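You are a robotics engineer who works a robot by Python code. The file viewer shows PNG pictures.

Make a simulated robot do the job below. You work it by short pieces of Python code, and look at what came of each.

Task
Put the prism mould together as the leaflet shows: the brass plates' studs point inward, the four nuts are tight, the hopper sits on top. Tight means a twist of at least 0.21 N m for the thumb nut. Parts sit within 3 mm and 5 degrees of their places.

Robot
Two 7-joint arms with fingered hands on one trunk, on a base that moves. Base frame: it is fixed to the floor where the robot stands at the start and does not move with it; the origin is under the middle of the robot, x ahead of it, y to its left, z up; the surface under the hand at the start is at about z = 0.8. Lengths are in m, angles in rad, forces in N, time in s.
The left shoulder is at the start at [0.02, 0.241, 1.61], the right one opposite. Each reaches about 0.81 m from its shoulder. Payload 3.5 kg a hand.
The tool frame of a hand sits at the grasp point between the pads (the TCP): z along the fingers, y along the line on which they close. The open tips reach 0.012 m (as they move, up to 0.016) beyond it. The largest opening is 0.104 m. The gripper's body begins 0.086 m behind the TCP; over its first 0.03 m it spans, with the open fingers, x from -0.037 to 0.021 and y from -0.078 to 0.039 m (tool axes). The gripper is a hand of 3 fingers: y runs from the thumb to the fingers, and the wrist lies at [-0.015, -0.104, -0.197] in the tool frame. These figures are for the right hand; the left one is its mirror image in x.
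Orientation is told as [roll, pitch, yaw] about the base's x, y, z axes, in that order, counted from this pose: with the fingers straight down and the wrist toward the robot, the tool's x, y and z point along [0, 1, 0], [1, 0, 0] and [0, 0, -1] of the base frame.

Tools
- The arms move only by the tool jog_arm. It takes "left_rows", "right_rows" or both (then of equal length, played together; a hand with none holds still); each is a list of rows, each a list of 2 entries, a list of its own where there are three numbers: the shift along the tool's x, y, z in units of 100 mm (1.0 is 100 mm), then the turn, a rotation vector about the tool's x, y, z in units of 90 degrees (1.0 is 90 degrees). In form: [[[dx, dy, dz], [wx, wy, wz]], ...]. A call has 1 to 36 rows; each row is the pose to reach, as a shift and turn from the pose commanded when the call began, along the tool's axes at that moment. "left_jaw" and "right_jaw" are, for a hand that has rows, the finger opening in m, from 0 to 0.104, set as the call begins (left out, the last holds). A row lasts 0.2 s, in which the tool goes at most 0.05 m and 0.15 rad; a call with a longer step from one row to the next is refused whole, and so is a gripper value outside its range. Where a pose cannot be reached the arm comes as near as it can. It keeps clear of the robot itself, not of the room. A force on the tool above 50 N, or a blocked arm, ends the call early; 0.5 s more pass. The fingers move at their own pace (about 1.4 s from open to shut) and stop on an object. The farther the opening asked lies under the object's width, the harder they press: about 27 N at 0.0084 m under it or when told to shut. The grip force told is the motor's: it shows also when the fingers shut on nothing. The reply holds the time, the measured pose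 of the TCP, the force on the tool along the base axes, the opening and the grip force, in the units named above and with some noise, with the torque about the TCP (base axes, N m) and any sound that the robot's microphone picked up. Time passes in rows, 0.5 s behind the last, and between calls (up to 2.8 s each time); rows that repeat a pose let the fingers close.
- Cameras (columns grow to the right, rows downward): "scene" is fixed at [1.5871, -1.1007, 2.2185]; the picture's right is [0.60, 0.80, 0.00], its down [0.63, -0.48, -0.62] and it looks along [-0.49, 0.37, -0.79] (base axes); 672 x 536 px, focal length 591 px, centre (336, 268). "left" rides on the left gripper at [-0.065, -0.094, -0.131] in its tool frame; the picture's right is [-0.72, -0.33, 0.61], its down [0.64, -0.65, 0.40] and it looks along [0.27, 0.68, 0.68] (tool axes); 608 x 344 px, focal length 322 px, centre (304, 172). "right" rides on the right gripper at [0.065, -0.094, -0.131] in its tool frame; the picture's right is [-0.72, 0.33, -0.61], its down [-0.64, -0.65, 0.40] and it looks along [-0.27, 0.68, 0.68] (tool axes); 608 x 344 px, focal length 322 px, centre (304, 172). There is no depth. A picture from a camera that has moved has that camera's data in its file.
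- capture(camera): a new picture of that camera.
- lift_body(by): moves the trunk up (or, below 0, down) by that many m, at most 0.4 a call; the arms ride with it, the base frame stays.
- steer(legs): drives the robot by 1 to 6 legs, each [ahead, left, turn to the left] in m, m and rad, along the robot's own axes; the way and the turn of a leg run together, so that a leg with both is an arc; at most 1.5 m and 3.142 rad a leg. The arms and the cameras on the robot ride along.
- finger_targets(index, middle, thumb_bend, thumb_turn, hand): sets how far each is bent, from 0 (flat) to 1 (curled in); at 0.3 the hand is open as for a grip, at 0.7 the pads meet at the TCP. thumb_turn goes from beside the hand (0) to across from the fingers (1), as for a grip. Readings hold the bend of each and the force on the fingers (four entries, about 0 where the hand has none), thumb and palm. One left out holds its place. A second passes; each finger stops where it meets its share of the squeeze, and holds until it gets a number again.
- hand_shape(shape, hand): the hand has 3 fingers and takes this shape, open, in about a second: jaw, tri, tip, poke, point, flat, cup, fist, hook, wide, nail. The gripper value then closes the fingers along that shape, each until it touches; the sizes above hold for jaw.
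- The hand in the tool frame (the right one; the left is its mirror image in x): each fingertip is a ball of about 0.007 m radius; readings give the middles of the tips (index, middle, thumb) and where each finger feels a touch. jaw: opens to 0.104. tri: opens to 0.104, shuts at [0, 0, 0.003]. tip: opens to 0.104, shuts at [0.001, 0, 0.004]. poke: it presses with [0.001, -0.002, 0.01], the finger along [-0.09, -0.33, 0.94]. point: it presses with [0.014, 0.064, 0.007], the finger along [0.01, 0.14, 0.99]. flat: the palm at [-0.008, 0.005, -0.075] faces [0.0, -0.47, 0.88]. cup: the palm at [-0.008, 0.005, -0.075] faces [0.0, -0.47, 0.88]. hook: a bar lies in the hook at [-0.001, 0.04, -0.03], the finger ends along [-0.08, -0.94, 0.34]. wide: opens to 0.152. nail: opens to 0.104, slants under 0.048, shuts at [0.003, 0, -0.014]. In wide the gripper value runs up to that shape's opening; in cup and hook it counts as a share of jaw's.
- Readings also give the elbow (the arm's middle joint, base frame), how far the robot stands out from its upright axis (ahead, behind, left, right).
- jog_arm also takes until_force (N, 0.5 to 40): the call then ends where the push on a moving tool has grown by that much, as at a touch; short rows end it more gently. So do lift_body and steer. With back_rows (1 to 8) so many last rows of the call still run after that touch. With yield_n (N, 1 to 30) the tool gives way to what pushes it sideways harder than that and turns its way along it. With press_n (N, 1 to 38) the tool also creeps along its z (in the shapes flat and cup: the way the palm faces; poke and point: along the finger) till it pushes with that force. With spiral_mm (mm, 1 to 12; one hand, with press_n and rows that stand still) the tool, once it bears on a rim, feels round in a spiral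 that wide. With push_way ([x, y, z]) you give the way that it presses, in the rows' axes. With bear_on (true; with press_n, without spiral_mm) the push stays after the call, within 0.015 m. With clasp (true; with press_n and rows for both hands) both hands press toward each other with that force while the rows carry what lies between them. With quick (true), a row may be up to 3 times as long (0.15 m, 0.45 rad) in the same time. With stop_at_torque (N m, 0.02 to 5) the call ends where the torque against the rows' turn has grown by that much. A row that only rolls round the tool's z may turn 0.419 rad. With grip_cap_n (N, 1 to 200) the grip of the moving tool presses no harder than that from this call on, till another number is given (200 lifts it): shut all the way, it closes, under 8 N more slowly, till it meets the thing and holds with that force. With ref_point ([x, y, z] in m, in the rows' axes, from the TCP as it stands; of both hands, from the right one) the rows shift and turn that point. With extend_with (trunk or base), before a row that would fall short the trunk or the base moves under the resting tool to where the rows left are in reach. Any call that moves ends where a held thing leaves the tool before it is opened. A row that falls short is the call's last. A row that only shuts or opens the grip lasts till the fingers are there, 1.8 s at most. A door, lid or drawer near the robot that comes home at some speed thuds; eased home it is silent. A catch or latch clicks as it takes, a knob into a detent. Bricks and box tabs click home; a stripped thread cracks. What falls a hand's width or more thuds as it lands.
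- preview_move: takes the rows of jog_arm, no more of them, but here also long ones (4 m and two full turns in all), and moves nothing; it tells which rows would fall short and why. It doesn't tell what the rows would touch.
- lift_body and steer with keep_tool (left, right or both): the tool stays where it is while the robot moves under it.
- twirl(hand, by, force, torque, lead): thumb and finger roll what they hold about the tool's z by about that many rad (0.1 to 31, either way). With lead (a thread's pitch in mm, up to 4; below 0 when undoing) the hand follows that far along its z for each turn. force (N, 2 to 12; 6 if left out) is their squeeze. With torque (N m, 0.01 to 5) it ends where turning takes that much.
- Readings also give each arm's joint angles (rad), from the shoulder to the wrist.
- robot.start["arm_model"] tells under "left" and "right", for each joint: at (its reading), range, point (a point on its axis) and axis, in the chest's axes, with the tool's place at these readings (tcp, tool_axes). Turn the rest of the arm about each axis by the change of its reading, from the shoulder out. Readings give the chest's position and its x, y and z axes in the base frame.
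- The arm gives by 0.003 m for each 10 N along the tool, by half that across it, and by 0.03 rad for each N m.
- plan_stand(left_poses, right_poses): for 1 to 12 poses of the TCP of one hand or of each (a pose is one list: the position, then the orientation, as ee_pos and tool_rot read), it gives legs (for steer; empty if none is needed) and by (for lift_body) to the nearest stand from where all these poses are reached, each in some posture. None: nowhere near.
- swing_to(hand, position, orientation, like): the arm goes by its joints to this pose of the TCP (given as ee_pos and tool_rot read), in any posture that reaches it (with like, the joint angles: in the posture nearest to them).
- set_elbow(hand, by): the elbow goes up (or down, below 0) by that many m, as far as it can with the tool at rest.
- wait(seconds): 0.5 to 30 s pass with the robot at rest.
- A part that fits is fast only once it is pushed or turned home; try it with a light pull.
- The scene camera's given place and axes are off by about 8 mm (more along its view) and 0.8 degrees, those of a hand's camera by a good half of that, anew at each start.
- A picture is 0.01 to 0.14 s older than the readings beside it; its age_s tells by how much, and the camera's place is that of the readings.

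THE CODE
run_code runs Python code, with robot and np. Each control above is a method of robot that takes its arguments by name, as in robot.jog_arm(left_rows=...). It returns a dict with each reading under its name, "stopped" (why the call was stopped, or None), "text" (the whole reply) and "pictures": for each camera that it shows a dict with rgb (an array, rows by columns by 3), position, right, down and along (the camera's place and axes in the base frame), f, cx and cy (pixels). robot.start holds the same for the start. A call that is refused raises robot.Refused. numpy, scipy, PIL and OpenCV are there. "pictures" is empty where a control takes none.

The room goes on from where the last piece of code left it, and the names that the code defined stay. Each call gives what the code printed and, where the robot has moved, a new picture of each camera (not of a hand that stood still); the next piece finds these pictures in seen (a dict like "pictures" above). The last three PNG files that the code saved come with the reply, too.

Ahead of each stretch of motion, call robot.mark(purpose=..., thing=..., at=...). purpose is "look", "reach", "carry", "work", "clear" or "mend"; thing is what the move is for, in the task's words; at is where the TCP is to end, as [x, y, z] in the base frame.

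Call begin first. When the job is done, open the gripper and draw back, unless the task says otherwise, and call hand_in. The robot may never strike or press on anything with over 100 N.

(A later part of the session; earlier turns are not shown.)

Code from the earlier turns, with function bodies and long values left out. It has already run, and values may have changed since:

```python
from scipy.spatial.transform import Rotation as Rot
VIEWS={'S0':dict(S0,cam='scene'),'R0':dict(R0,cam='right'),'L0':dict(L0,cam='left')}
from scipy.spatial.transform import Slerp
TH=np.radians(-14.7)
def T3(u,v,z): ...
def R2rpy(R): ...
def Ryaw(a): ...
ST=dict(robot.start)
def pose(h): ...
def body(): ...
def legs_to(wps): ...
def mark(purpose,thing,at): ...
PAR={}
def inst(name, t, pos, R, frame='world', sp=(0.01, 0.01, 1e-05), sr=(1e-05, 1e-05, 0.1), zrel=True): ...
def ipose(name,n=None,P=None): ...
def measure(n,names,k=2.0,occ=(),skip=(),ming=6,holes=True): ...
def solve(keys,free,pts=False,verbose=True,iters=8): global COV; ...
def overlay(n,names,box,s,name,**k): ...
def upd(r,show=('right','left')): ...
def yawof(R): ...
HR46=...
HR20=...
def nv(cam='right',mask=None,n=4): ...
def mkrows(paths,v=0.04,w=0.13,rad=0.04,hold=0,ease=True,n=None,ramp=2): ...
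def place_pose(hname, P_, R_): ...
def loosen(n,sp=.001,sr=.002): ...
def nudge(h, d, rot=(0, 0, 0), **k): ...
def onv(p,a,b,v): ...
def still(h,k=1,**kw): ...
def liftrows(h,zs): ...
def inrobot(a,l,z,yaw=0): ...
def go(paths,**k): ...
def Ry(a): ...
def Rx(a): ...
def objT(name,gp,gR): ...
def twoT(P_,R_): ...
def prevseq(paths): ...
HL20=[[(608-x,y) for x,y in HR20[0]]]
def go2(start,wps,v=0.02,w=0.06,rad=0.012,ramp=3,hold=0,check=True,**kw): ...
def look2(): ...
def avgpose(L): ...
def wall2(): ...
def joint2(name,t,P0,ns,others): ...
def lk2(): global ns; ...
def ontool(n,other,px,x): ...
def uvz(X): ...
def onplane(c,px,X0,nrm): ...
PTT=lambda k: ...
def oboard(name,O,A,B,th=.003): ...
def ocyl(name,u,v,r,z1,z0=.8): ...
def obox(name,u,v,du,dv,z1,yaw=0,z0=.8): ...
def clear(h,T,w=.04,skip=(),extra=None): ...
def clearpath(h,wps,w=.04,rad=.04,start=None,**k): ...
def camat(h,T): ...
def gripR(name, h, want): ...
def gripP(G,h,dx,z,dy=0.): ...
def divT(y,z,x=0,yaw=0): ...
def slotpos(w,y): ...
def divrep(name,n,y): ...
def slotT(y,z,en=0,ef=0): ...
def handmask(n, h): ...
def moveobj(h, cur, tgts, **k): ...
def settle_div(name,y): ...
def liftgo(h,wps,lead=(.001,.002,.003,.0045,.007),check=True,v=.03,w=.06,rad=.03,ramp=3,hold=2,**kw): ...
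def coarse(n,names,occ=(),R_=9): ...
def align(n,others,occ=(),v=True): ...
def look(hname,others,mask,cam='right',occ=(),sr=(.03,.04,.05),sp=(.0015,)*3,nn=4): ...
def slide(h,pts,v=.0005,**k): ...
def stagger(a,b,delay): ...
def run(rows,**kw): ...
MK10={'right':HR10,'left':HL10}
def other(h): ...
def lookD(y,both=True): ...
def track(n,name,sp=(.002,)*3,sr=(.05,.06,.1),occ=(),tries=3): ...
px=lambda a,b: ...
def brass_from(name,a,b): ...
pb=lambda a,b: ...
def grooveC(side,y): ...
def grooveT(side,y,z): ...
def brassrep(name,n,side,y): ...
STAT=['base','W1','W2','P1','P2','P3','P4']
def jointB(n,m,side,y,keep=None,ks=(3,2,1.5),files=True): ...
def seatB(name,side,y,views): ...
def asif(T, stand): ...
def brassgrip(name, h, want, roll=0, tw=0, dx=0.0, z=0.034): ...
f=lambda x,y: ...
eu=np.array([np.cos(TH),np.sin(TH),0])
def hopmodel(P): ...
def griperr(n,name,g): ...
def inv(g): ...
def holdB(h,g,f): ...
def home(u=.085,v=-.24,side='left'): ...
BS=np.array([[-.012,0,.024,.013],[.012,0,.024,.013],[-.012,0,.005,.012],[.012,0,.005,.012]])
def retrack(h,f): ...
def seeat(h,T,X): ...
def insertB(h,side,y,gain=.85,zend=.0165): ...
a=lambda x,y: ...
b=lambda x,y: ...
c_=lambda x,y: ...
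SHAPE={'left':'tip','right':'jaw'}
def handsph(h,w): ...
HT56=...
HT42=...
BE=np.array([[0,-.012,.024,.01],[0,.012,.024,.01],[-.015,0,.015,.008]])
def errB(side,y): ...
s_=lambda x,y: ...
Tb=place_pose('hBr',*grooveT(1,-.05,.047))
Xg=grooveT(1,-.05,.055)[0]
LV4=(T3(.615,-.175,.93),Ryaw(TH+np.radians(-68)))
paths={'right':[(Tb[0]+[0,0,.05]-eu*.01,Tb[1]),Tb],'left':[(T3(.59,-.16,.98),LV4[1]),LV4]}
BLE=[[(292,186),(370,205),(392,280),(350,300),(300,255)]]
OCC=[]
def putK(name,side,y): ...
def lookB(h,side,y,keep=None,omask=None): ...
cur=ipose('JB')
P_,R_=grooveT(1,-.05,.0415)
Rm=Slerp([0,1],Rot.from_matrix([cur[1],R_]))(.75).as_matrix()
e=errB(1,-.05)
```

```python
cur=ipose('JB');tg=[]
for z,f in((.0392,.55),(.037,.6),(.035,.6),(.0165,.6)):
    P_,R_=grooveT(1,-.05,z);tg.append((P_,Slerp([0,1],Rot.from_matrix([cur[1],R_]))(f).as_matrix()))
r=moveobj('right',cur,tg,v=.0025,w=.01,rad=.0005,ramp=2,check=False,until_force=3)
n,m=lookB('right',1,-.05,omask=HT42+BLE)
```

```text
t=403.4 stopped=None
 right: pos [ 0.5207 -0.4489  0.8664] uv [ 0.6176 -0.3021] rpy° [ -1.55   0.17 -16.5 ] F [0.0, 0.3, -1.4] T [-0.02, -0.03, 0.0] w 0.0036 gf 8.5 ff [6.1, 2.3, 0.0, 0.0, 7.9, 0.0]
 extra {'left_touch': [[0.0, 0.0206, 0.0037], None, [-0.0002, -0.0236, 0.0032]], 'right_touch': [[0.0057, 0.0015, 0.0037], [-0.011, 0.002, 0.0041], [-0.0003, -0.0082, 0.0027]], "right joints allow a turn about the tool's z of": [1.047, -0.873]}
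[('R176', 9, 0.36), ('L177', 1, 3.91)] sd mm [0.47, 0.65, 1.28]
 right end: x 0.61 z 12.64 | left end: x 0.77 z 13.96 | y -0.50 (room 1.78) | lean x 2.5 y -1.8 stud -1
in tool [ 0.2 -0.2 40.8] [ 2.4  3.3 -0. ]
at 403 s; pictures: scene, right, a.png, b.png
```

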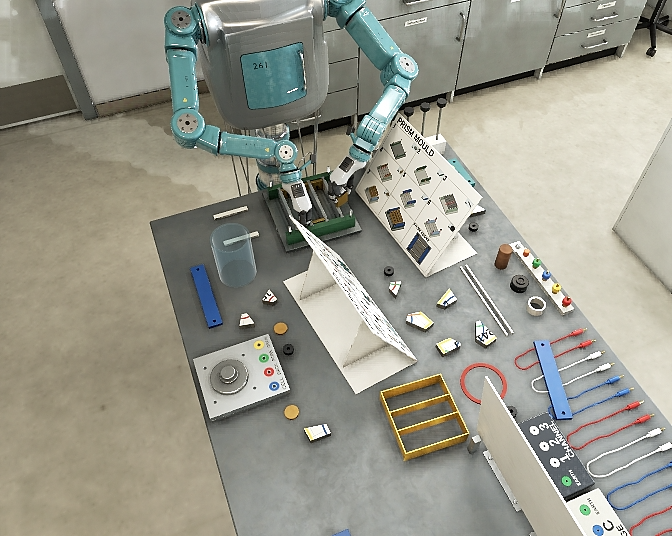

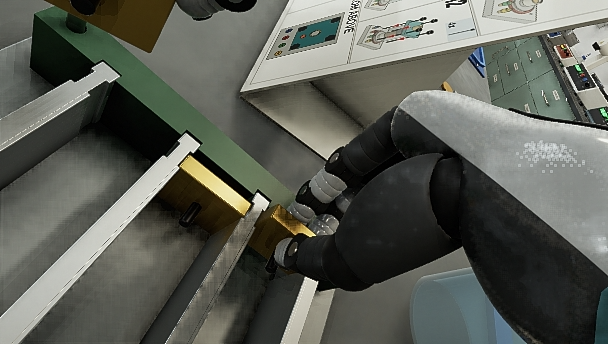

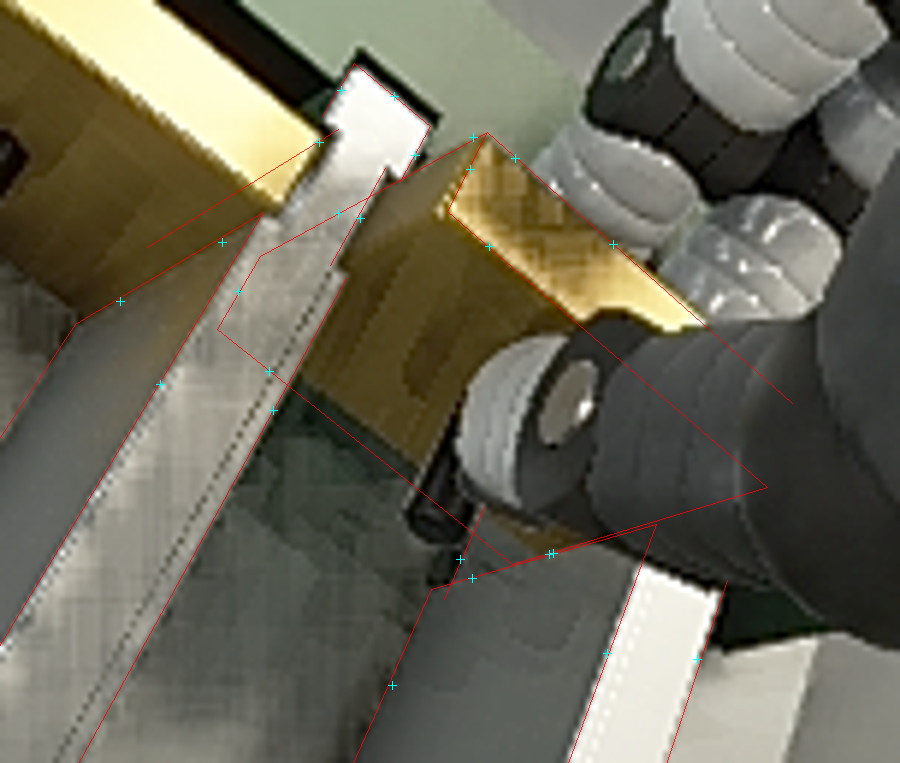

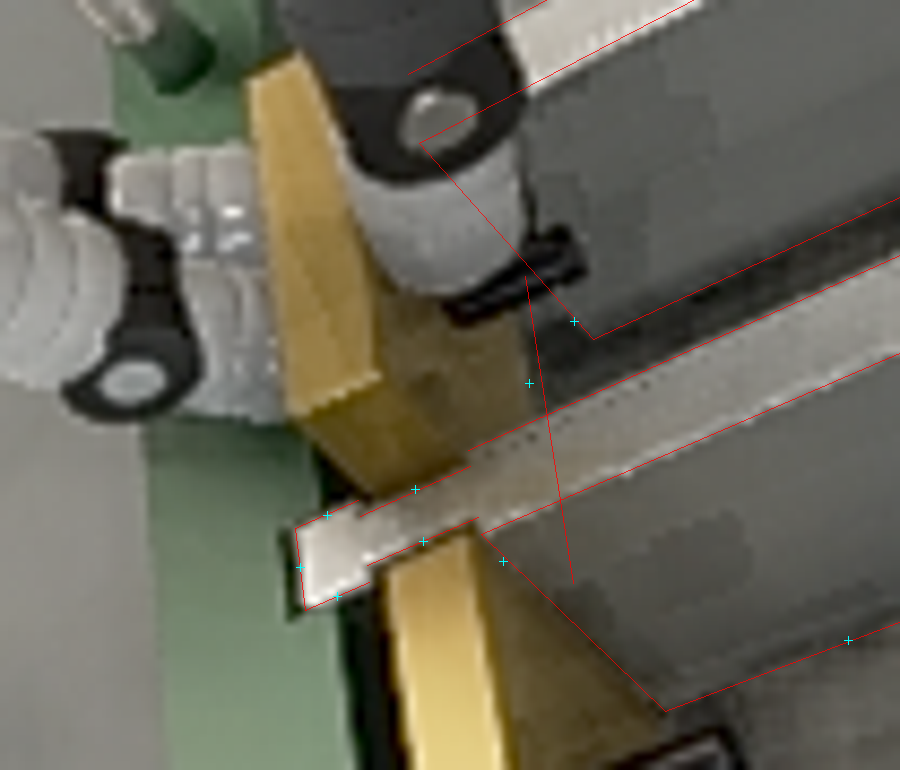

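```python
kL=retrack('left','c.png')
Tb=place_pose('hBl',*grooveT(1,.05,.047));print(uvz(Tb[0]),np.degrees(R2rpy(Tb[1]))-[0,0,np.degrees(TH)],clear('left',place_pose('hBl',*grooveT(1,.05,.017)),.054))
RV5=(T3(.555,-.355,.925),Ryaw(TH+np.radians(35)));print(seeat('right',RV5,grooveT(1,.05,.05)[0]))
pr,Rr=pose('right');wr=[(pr+[0,0,.003],Rr),(pr+[0,0,.05],Rr),RV5];wl=[(Tb[0]+[0,0,.03],Tb[1]),Tb]
print(clearpath('right',wr,.024,rad=.02),clearpath('left',wl,.04,rad=.015,extra=BE))
rr=mkrows({'right':wr},v=.025,w=.1,rad=.02,ramp=3);rr['right_rows']=liftrows('right',(.0005,.001))+rr['right_rows']
rl=mkrows({'left':wl},v=.012,w=.08,rad=.015,ramp=3,hold=2)
mark('carry','brass plate',Tb[0])
r=run(stagger(rr,rl,6),right_jaw=.022)
putK('K5',1,-.05)
kL=retrack('left','c.png')
n,m=lookB('left',1,.05)
```

```text
L178 score 0.029 n11 good 9 med 0.36 hBl in tool mm [ 1.17 -0.38 36.17] rot° about tool axes [ 0.44  0.33 -0.01]
[ 0.6184 -0.2009  0.8966] [  0.7377  -3.0327 -91.6787] [(0.0064, 'wall1', 10), (0.0072, 'post11', 11), (0.0951, 'leaf1', 18)]
[238.  70. 285.]
[(0.0015, 'wall1', 0), (0.0265, 'post1-1', 1), (0.0736, 'leaf2', 5), (0.1076, 'post-1-1', 11)] [(0.0115, 'wall1', 20), (0.0197, 'post11', 10), (0.1068, 'post1-1', 2), (0.1212, 'leaf1', 17)]
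t=408.0 stopped=None
 right: pos [ 0.4478 -0.4845  0.9259] uv [ 0.5561 -0.355 ] rpy° [-0.17 -0.06 20.45] F [0.3, -0.8, -0.3] T [0.03, 0.03, 0.03] w 0.0198 gf 0.0 ff [0.1, 0.1, 0.1, 0.1, 0.1, 0.0]
 left: pos [ 0.5472 -0.3507  0.897 ] uv [ 0.6183 -0.2004] rpy° [   0.57   -3.21 -106.  ] F [0.2, -0.8, -1.7] T [0.01, 0.0, -0.01] w 0.0371 gf 8.6 ff [7.9, 0.1, 0.0, 0.0, 8.1, 0.1]
 extra {'left_mean force': [-0.51, 0.08, -1.62], 'left_touch': [[0.0002, 0.0201, 0.0038], None, [-0.0002, -0.0221, 0.002]], 'right_mean force': [-0.47, 0.21, 0.08], "left joints allow a turn about the tool's z of": [0.524, -3.142], "right joints allow a turn about the tool's z of": [2.443, -0.524]}
L179 score 0.029 n11 good 9 med 0.31 hBl in tool mm [ 0.73 -0.81 35.4 ] rot° about tool axes [-0.25 -0.45 -0.1 ]
[('L180', 11, 0.25), ('R181', 9, 0.34)] sd mm [0.18, 0.13, 0.19]
 right end: x -0.52 z 47.51 | left end: x -1.13 z 47.11 | y 1.35 (room 1.78) | lean x 0.5 y 0.5 stud -1
in tool [ 0.8 -0.6 35.5] [ 1.2 -2.9 89.9]
at 408 s; pictures: scene, right, left, c.png, a.png, b.png
```

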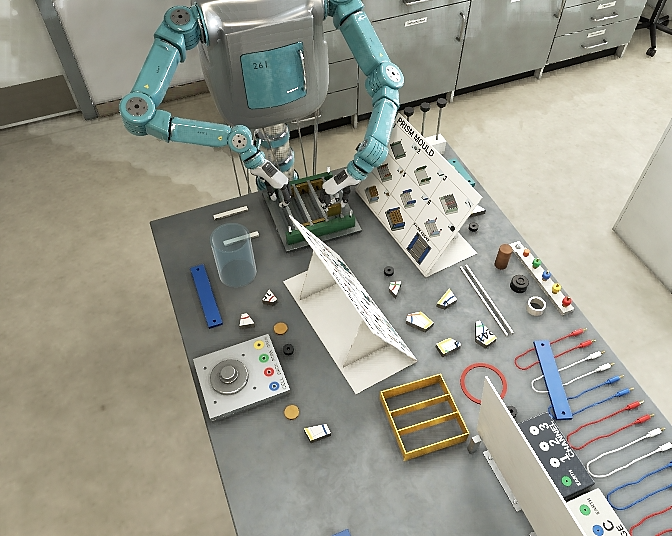

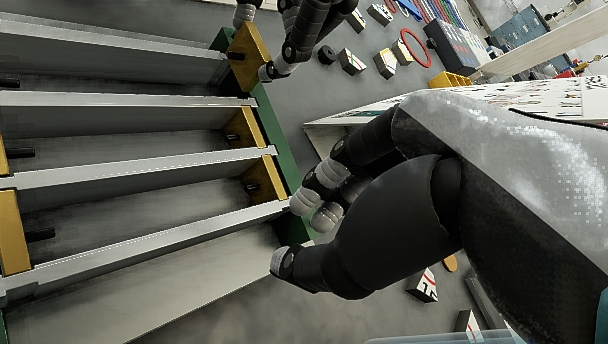

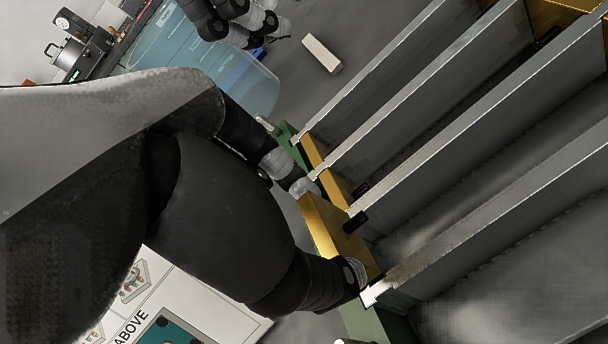

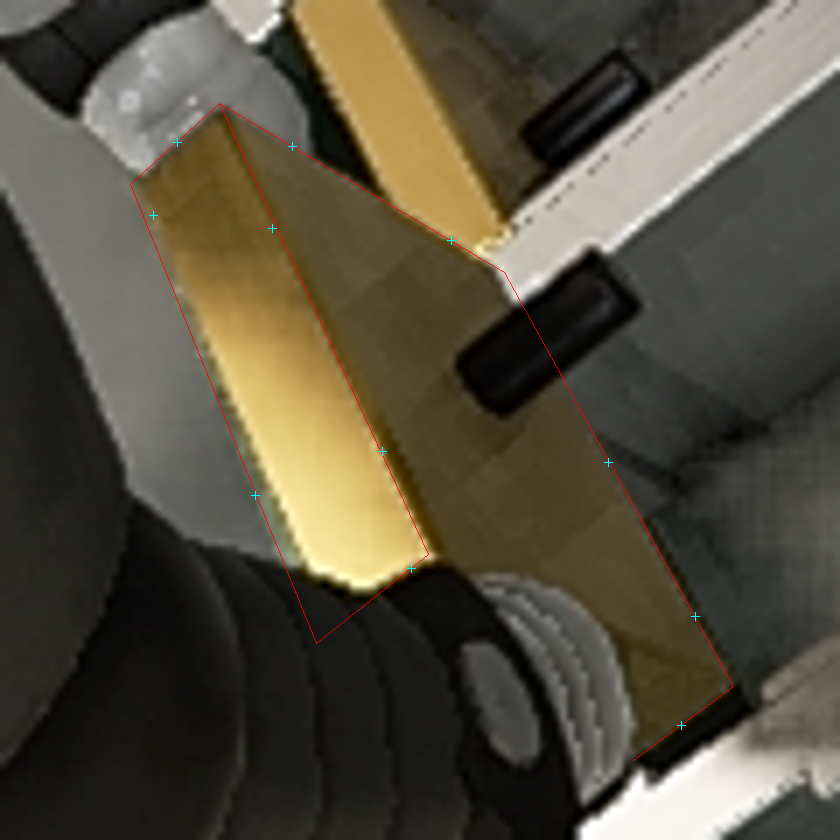

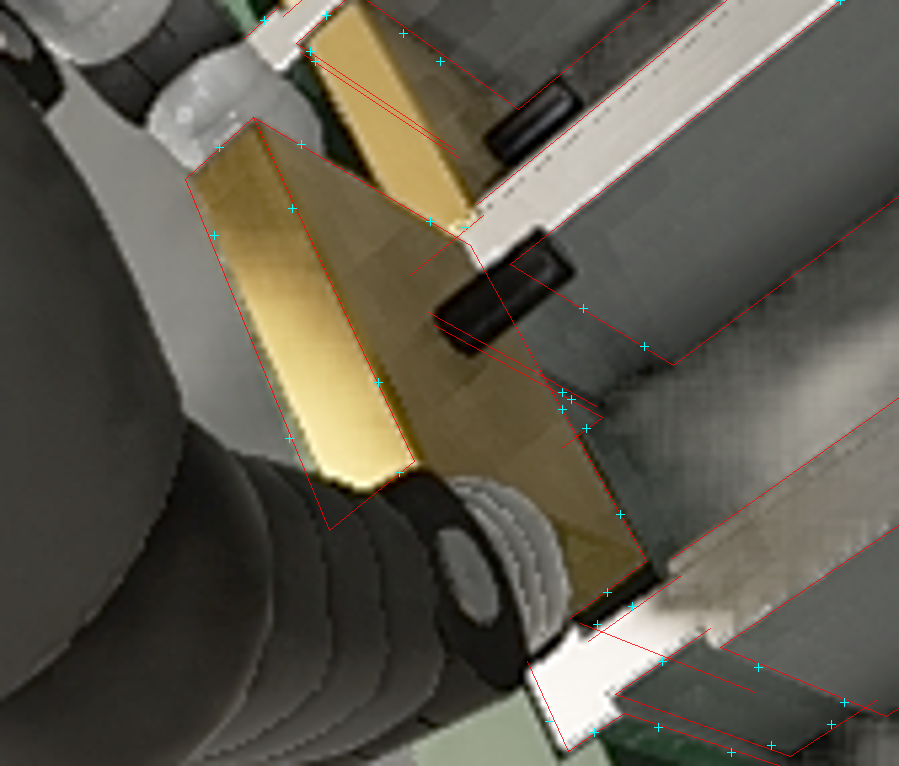

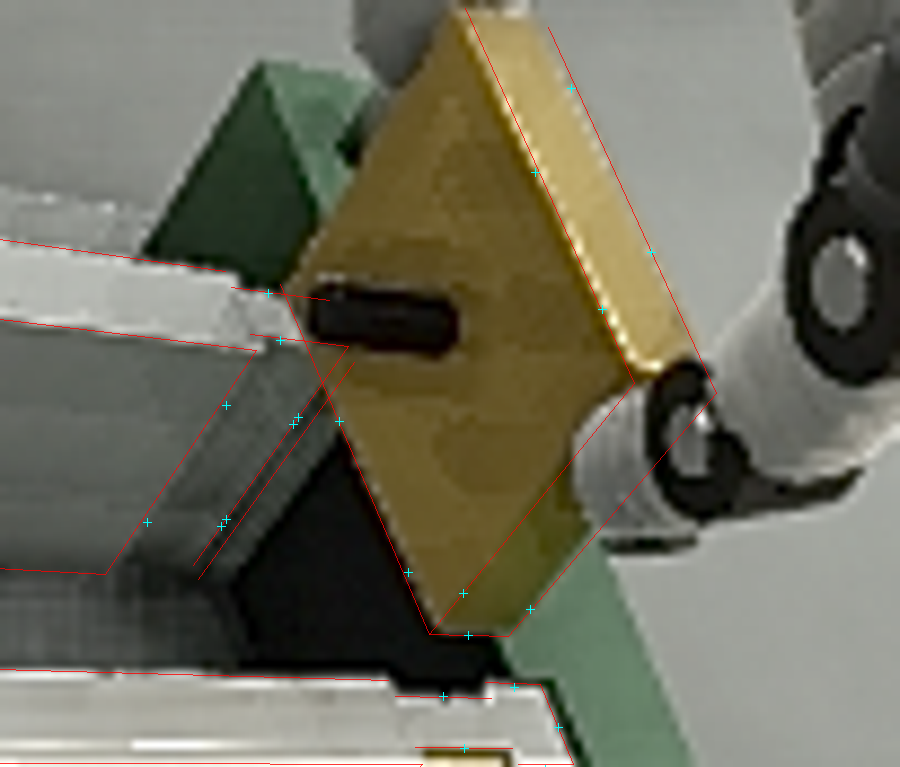

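```python
cur=ipose('JB');off=(cur[0]-grooveT(1,.05,.0473)[0])*.2;off[2]=0
r=moveobj('left',cur,[(grooveT(1,.05,z)[0]+off,grooveT(1,.05,z)[1]) for z in(.045,.0415)],v=.0017,w=.015,rad=.001,ramp=1,hold=1,check=False)
n,m=lookB('left',1,.05);e=errB(1,.05)
if e[0]<1.5 and e[1]<1.2:
    r=insertB('left',1,.05);n,m=lookB('left',1,.05)
```

```text
t=409.3 stopped=None
 left: pos [ 0.5454 -0.3514  0.8914] uv [ 0.6167 -0.2015] rpy° [   0.74   -2.69 -106.63] F [0.8, -0.3, -2.0] T [-0.03, -0.01, -0.03] w 0.0371 gf 8.7 ff [7.8, 0.0, 0.0, 0.0, 8.0, 0.0]
 extra {'left_touch': [[0.0004, 0.0198, 0.0042], None, [-0.0006, -0.0231, 0.0032]], "left joints allow a turn about the tool's z of": [0.349, -3.142]}
[('L182', 11, 0.65), ('R183', 9, 0.97)] sd mm [0.23, 0.14, 0.23]
 right end: x 0.17 z 42.50 | left end: x -0.17 z 41.67 | y 0.02 (room 1.78) | lean x 0.5 y 1.1 stud -1
in tool [ 1.1  0.4 36. ] [ 0.3 -2.2 89.4]
t=412.1 stopped=None
 left: pos [ 0.5471 -0.3534  0.8659] uv [ 0.6189 -0.203 ] rpy° [   1.49   -1.43 -107.26] F [0.5, 0.2, 0.2] T [-0.04, 0.07, -0.01] w 0.0371 gf 8.7 ff [9.9, 0.0, 0.2, 0.1, 8.3, 0.0]
 extra {'left_touch': [[0.0005, 0.0213, 0.0054], None, [0.0002, -0.0239, 0.0033]], "left joints allow a turn about the tool's z of": [0.349, -2.967]}
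[('L184', 10, 0.57), ('R185', 8, 1.11)] sd mm [0.31, 0.17, 0.26]
 right end: x 0.49 z 16.99 | left end: x 1.32 z 17.73 | y -0.09 (room 1.78) | lean x -2.0 y -1.0 stud -1
in tool [ 1.9 -0.3 35.7] [  1.7   2.3 -89.5]
at 412 s; pictures: scene, left, a.png, b.png
```

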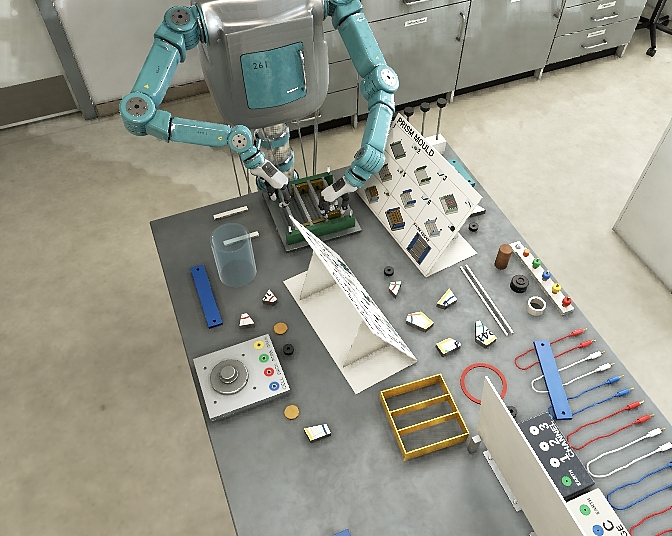

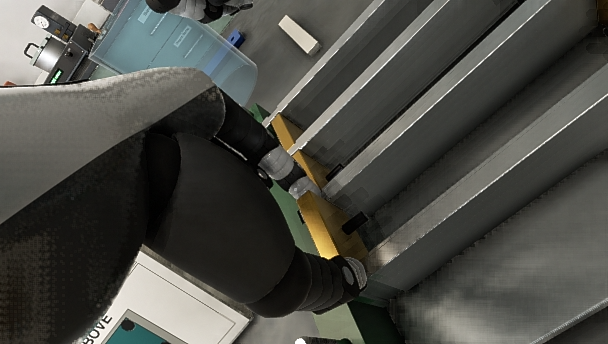

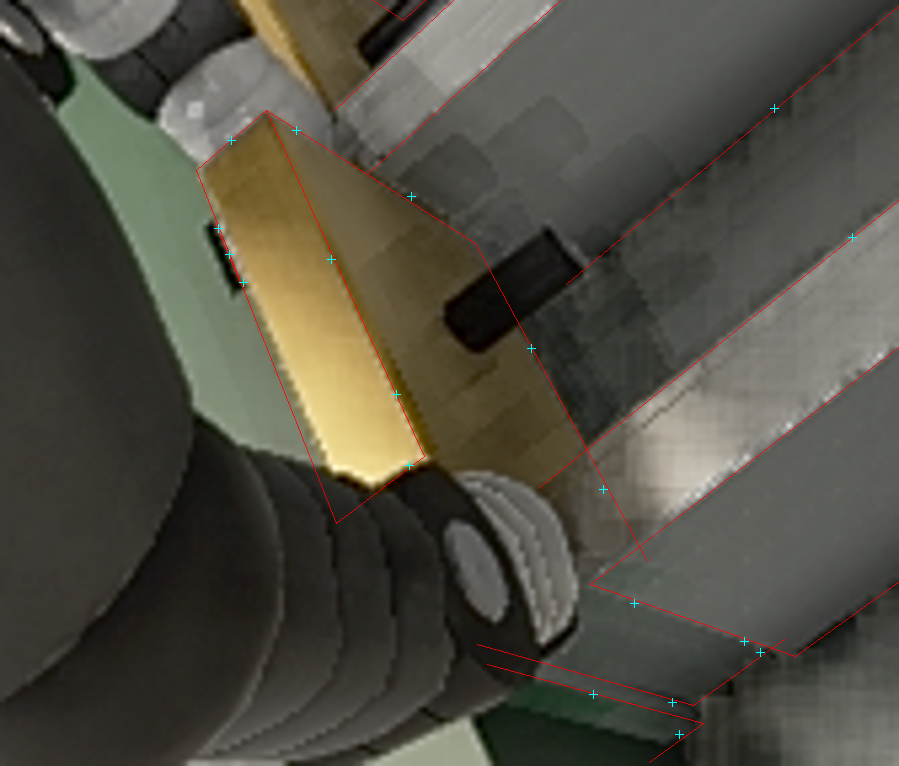

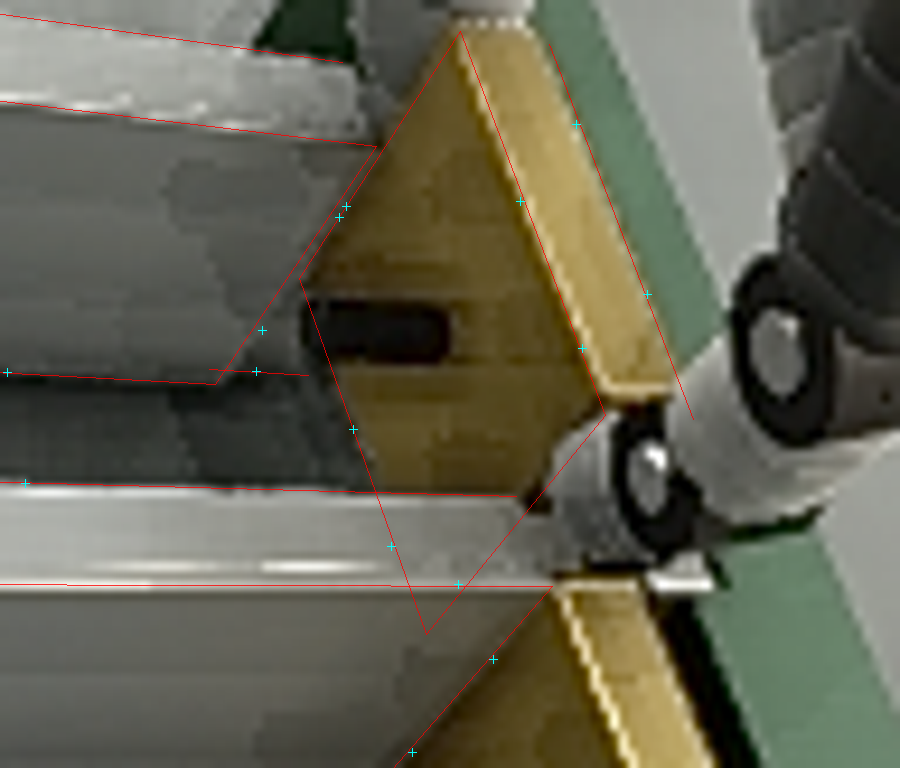

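```python
DR={'left':inrobot(.42,.13,1.04,-60),'right':inrobot(.41,-.17,1.04,10)}
pl,Rl=pose('left');wl=[(pl+[0,0,.003],Rl),(pl+[0,0,.06],Rl),DR['left']]
rl=mkrows({'left':wl},v=.03,w=.1,rad=.03,ramp=3);rl['left_rows']=liftrows('left',(.0005,.001))+rl['left_rows']
rr=mkrows({'right':[DR['right']]},v=.025,w=.1)
print(clearpath('left',wl,.052,rad=.03))
mark('clear','brass plate',DR['left'][0])
r=run(stagger(rl,rr,5),left_jaw=.050)
putK('K6',1,.05)
m=nv('right',HR46+HR20,4);VIEWS[m]['mask']+=handmask(m,'left');n=nv('left',HT56,4);VIEWS[n]['mask']=HT56+handmask(n,'right')
for q in(m,n):align(q,STAT,OCC,v=False)
overlay(m,OCC,(0,60,280,344),3.5,'a.png',gam=.7);overlay(n,OCC,(280,60,560,344),3.5,'b.png',gam=.7)
```

```text
[(0.0058, 'wall1', 10), (0.0071, 'post11', 11), (0.0938, 'post1-1', 4), (0.1144, 'leaf1', 11)]
t=416.0 stopped=None
 left: pos [ 0.4739 -0.2414  1.0403] uv [ 0.5196 -0.1132] rpy° [ -0.11   0.   -74.94] F [0.6, 0.7, 0.2] T [0.02, 0.0, -0.01] w 0.05 gf 0.0 ff [0.0, 0.0, 0.0, 0.0, 0.0, 0.0]
 right: pos [ 0.3862 -0.5304  1.0391] uv [ 0.5082 -0.415 ] rpy° [-0.11 -0.17 -4.87] F [-0.4, 0.3, 0.2] T [0.02, 0.0, -0.02] w 0.0198 gf 0.0 ff [0.1, 0.0, 0.0, 0.0, 0.0, 0.0]
 extra {"left joints allow a turn about the tool's z of": [3.142, -2.618], "right joints allow a turn about the tool's z of": [1.745, -4.014]}
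at 416 s; pictures: scene, right, left, a.png, b.png
```

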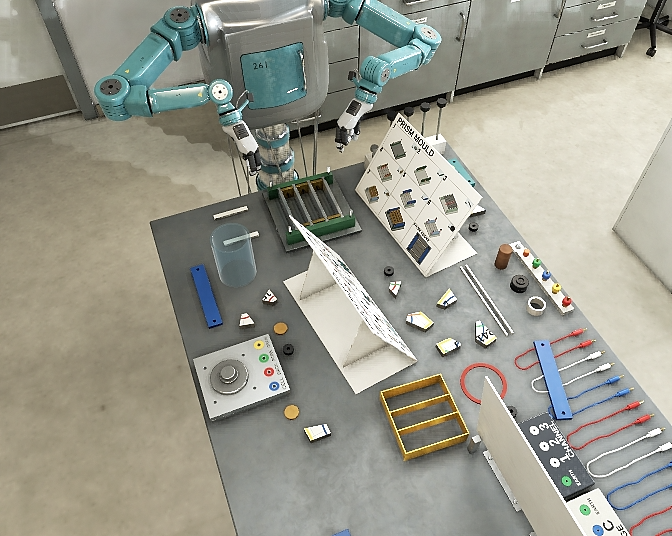

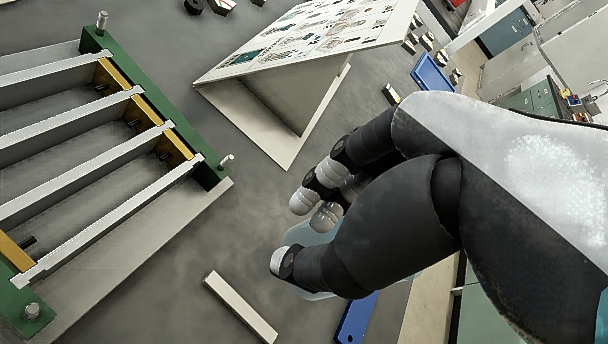

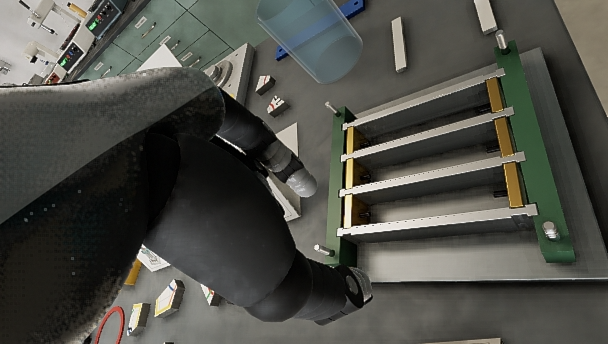

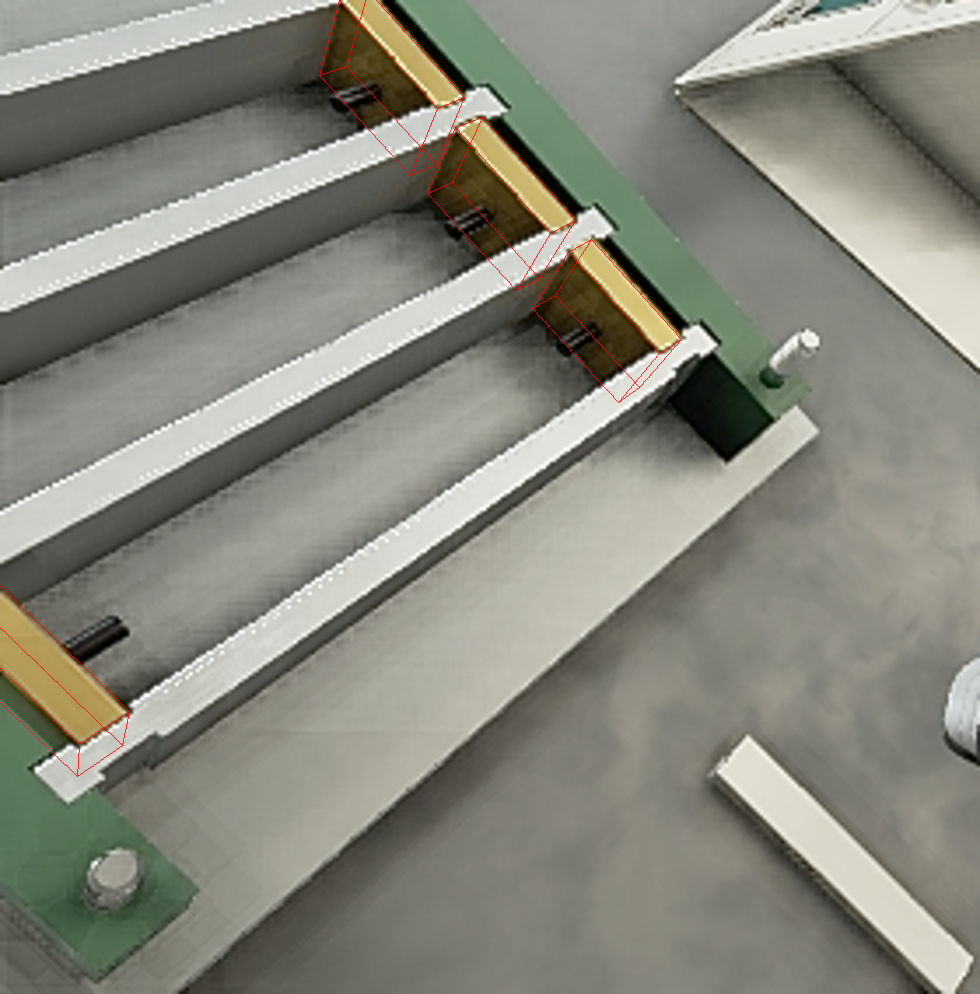

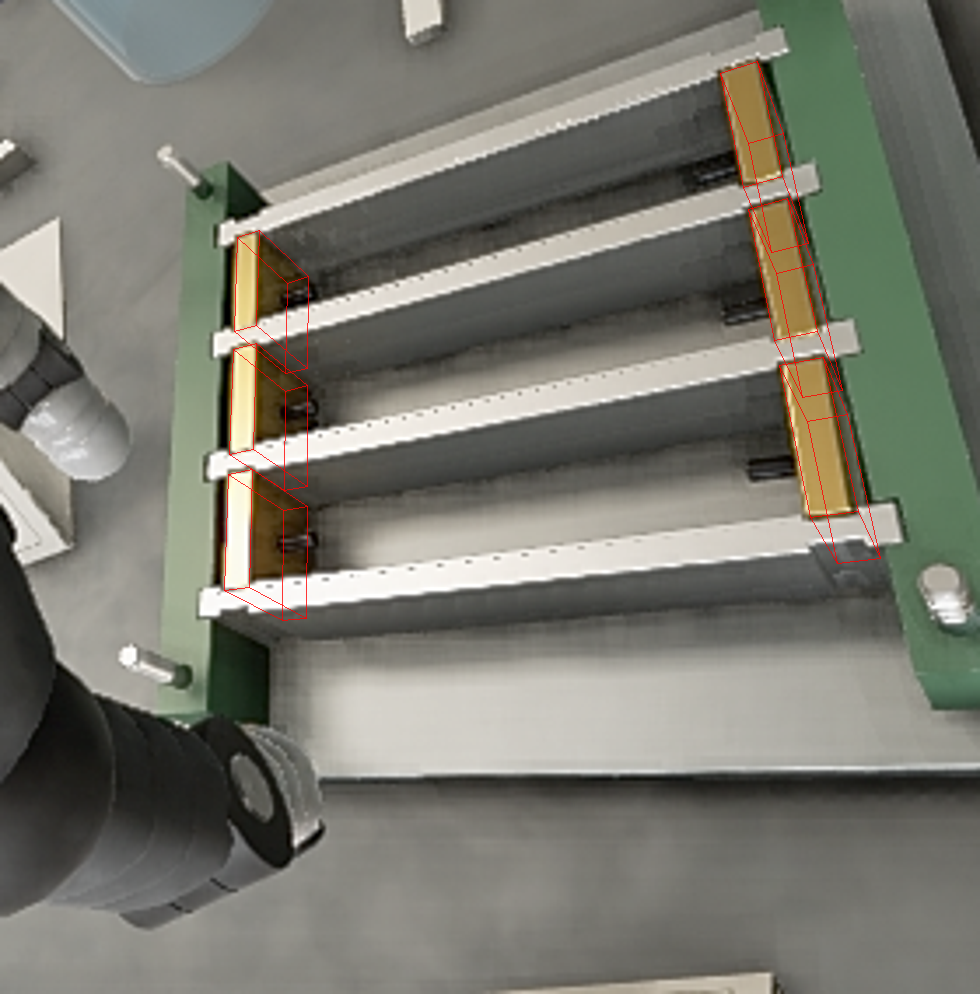

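```python
print(uvz(ipose('U1')[0]),np.degrees(yawof(ipose('U1')[1])-TH))
L=legs_to([(0.05,-0.75,0),(0.373,-1.075,90),(0.55,-1.05,90)]);print(np.round(L,3))
mark('reach','first blue bar',T3(.72,-.64,1.04))
r=upd(robot.steer(legs=L));body()
r=upd(robot.hand_shape(shape='nail',hand='right'),['right']);SHAPE['right']='nail';print(ST['right_fingertips'],ST['right_bend'])
nR=nv('right',None,4);nL=nv('left',HT56,4)
overlay(nR,['U1'],(0,0,608,344),2,'a.png');overlay(nL,['U1'],(0,0,608,344),2,'b.png')
```

```text
[ 0.7324 -0.6472  0.8001] -0.04434296362114427
[[-0.05  -0.506  0.   ]
 [-0.002 -0.509  1.571]
 [ 0.025 -0.177  0.   ]]
t=424.2 stopped=None
 right: pos [ 0.5379 -0.8124  1.0395] uv [ 0.7264 -0.6493] rpy° [-0.06 -0.29 84.11] F [-0.4, 0.3, 0.8] T [0.03, 0.03, 0.0] w 0.0198 gf 0.2 ff [0.0, 0.1, 0.0, 0.0, 0.0, 0.1]
 left: pos [ 0.2522 -0.721   1.0401] uv [ 0.4269 -0.6334] rpy° [ 0.    0.11 13.87] F [0.7, -0.8, -0.1] T [0.0, -0.01, -0.01] w 0.05 gf 0.0 ff [0.0, 0.0, 0.0, 0.0, 0.0, 0.0]
 extra {'cut short': 'leg 2'}
base uv [ 0.5458 -1.0561] hd 74.37 chest [ 0.5471 -1.0299] 1.2915 [[0.2712, 0.9601, -0.069], [-0.9623, 0.2719, 0.0006], [0.0194, 0.0662, 0.9976]] out [0.467, 0.24, 0.526, 0.538] trunk [-0.386, 0.368]
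  right q [1.356, 0.974, -1.48, 2.375, 0.74, -1.375, 1.278] elbow [ 1.0247 -0.8311] 1.2395
  left q [1.042, 0.869, -1.035, 2.096, 1.246, -1.155, 0.04] elbow [ 0.0959 -0.8132] 1.1823
t=425.1 stopped=None
 right: pos [ 0.5379 -0.8122  1.0397] uv [ 0.7264 -0.6491] rpy° [-0.06 -0.29 84.11] F [-0.3, -0.2, -0.4] T [-0.01, 0.01, 0.0] w 0.0947 gf 0.1 ff [0.1, 0.1, 0.0, 0.1, 0.1, 0.0]
[[0.0008, 0.0536, 0.0044], [-0.0091, -0.0029, -0.0446], [0.0008, -0.0582, 0.0014]] [0.32, 0.92, 0.34, 0.98]
at 425 s; pictures: scene, right, left, a.png, b.png
```

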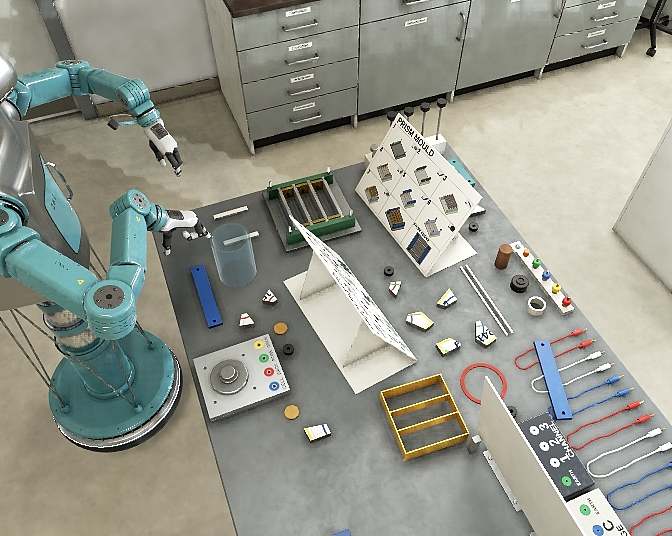

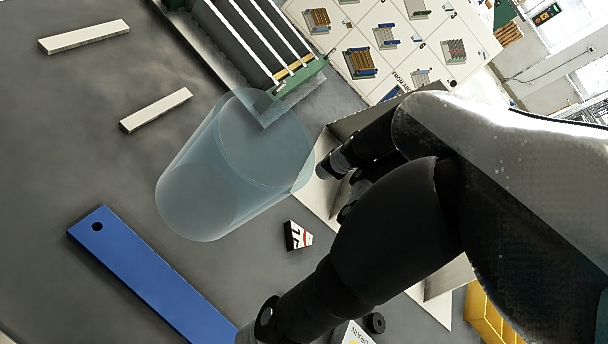

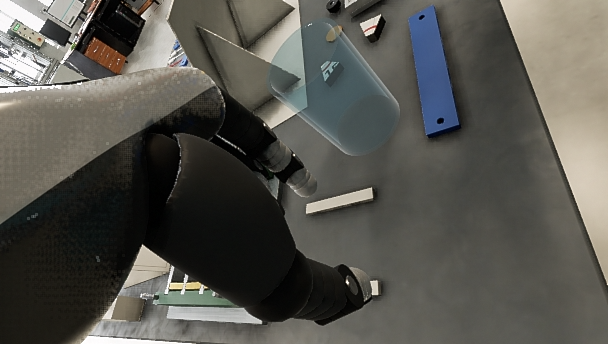

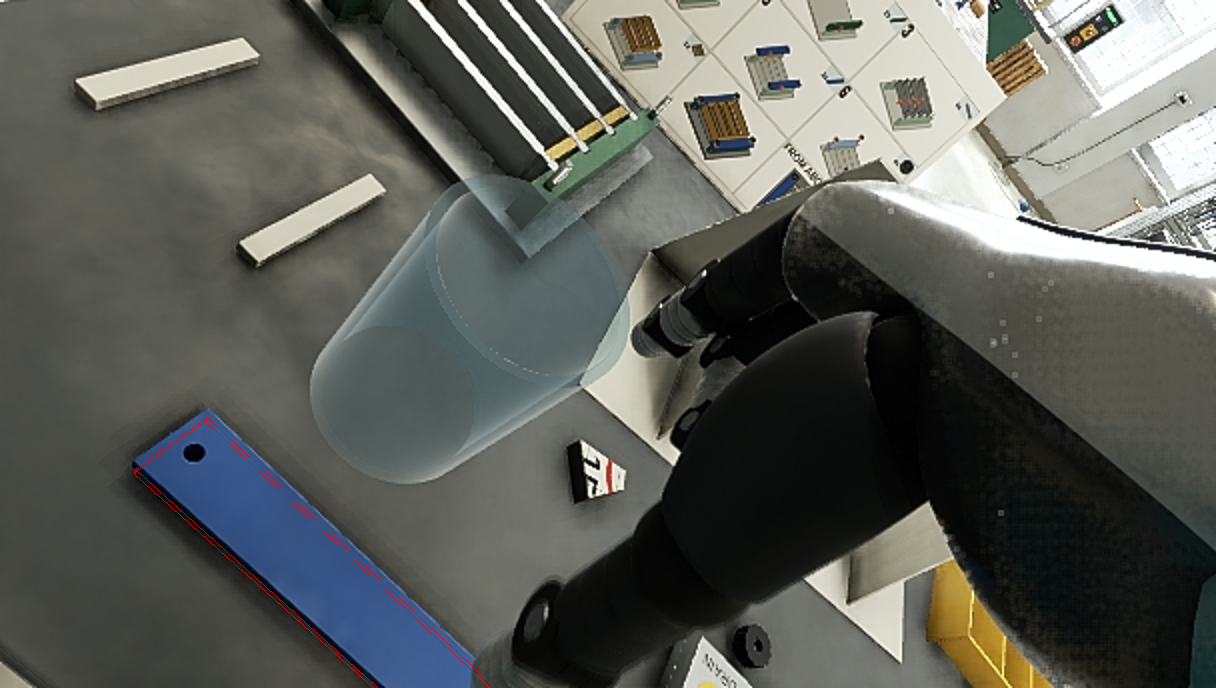

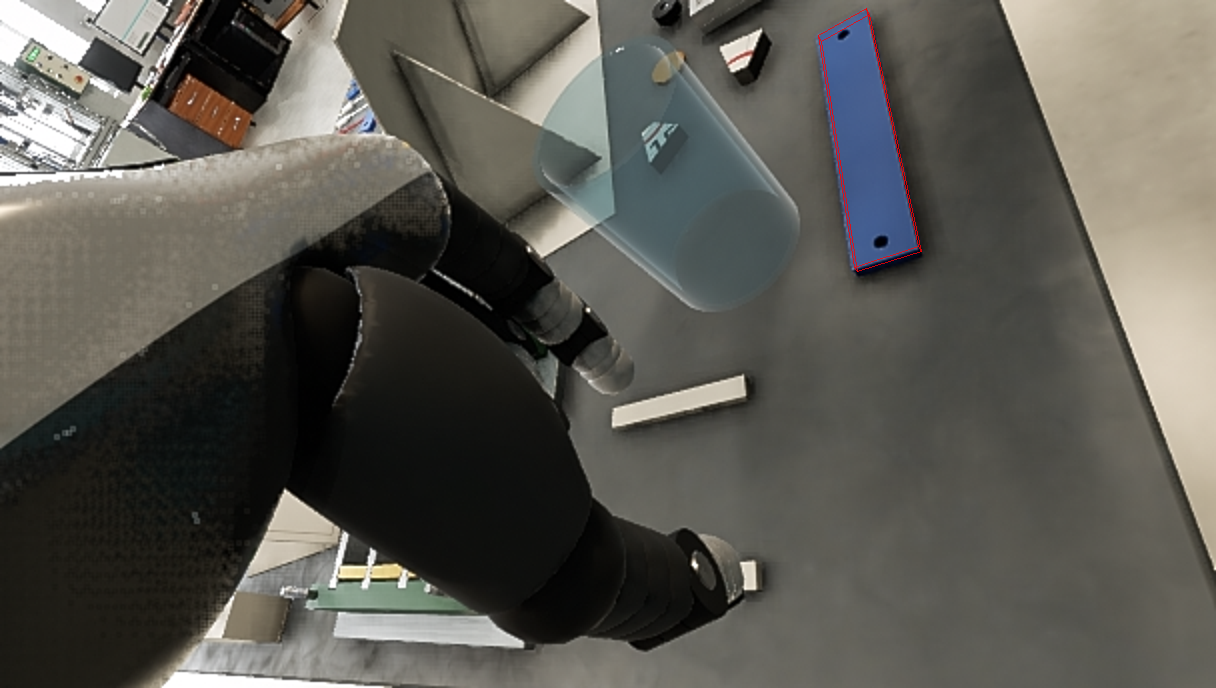

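```python
HN95=[[(608,85),(410,88),(385,112),(312,165),(316,182),(335,190),(330,250),(258,295),(232,335),(232,344),(608,344)]]
VIEWS[nR]['mask']=HN95;VIEWS[nR].pop('gx',None)
v1=[nR,nL,'L160','L162','S0'];v2=['L92','L94','L96','R93','S0']
for q in v1[:-1]+v2[:-1]:loosen(q,.001,.002)
for k in(5,3,2,1.5,1.2):
    for q in v1:measure(q,['U1'],k)
    for q in v2:measure(q,['U2'],k)
    SD=solve([(q,'U1') for q in v1]+[(q,'U2') for q in v2],['o.U1.','o.U2.','d.Lu','d.Wu','d.Hu','d.Ou']+[f'v.{q}.' for q in v1[:-1]+v2[:-1]],verbose=k<1.3)
print({k:(round(PAR['d.'+k]*1000,2),round(float(SD['d.'+k])*1000,2)) for k in('Lu','Wu','Hu','Ou')})
for u_ in('U1','U2'):print(uvz(ipose(u_)[0]),np.degrees(yawof(ipose(u_)[1])-TH))
overlay(nR,['U1'],(50,190,200,300),7,'a.png',gam=.7);overlay('L162',['U1'],(405,235,585,344),6,'b.png',gam=.7);overlay('L96',['U2'],(370,15,485,130),8,'c.png',gam=.7)
```

```text
R188:U1 n8 med0.38 out0 | L189:U1 n12 med0.20 out0 | L160:U1 n1 med0.22 out0 | L162:U1 n2 med0.45 out0 | S0:U1 n7 med0.58 out0 | L92:U2 n8 med0.51 out0 | L94:U2 n8 med0.27 out0 | L96:U2 n8 med0.44 out0 | R93:U2 n6 med0.39 out0 | S0:U2 n9 med0.59 out0
{'Lu': (226.72, 0.5), 'Wu': (40.34, 0.16), 'Hu': (0.09, 0.13), 'Ou': (0.0, 3.0)}
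[ 0.7306 -0.6454  0.8001] -0.09975022336164771
[1.3317 0.1295 0.8093] -19.06877887069911
at 425 s; pictures: a.png, b.png, c.png
```

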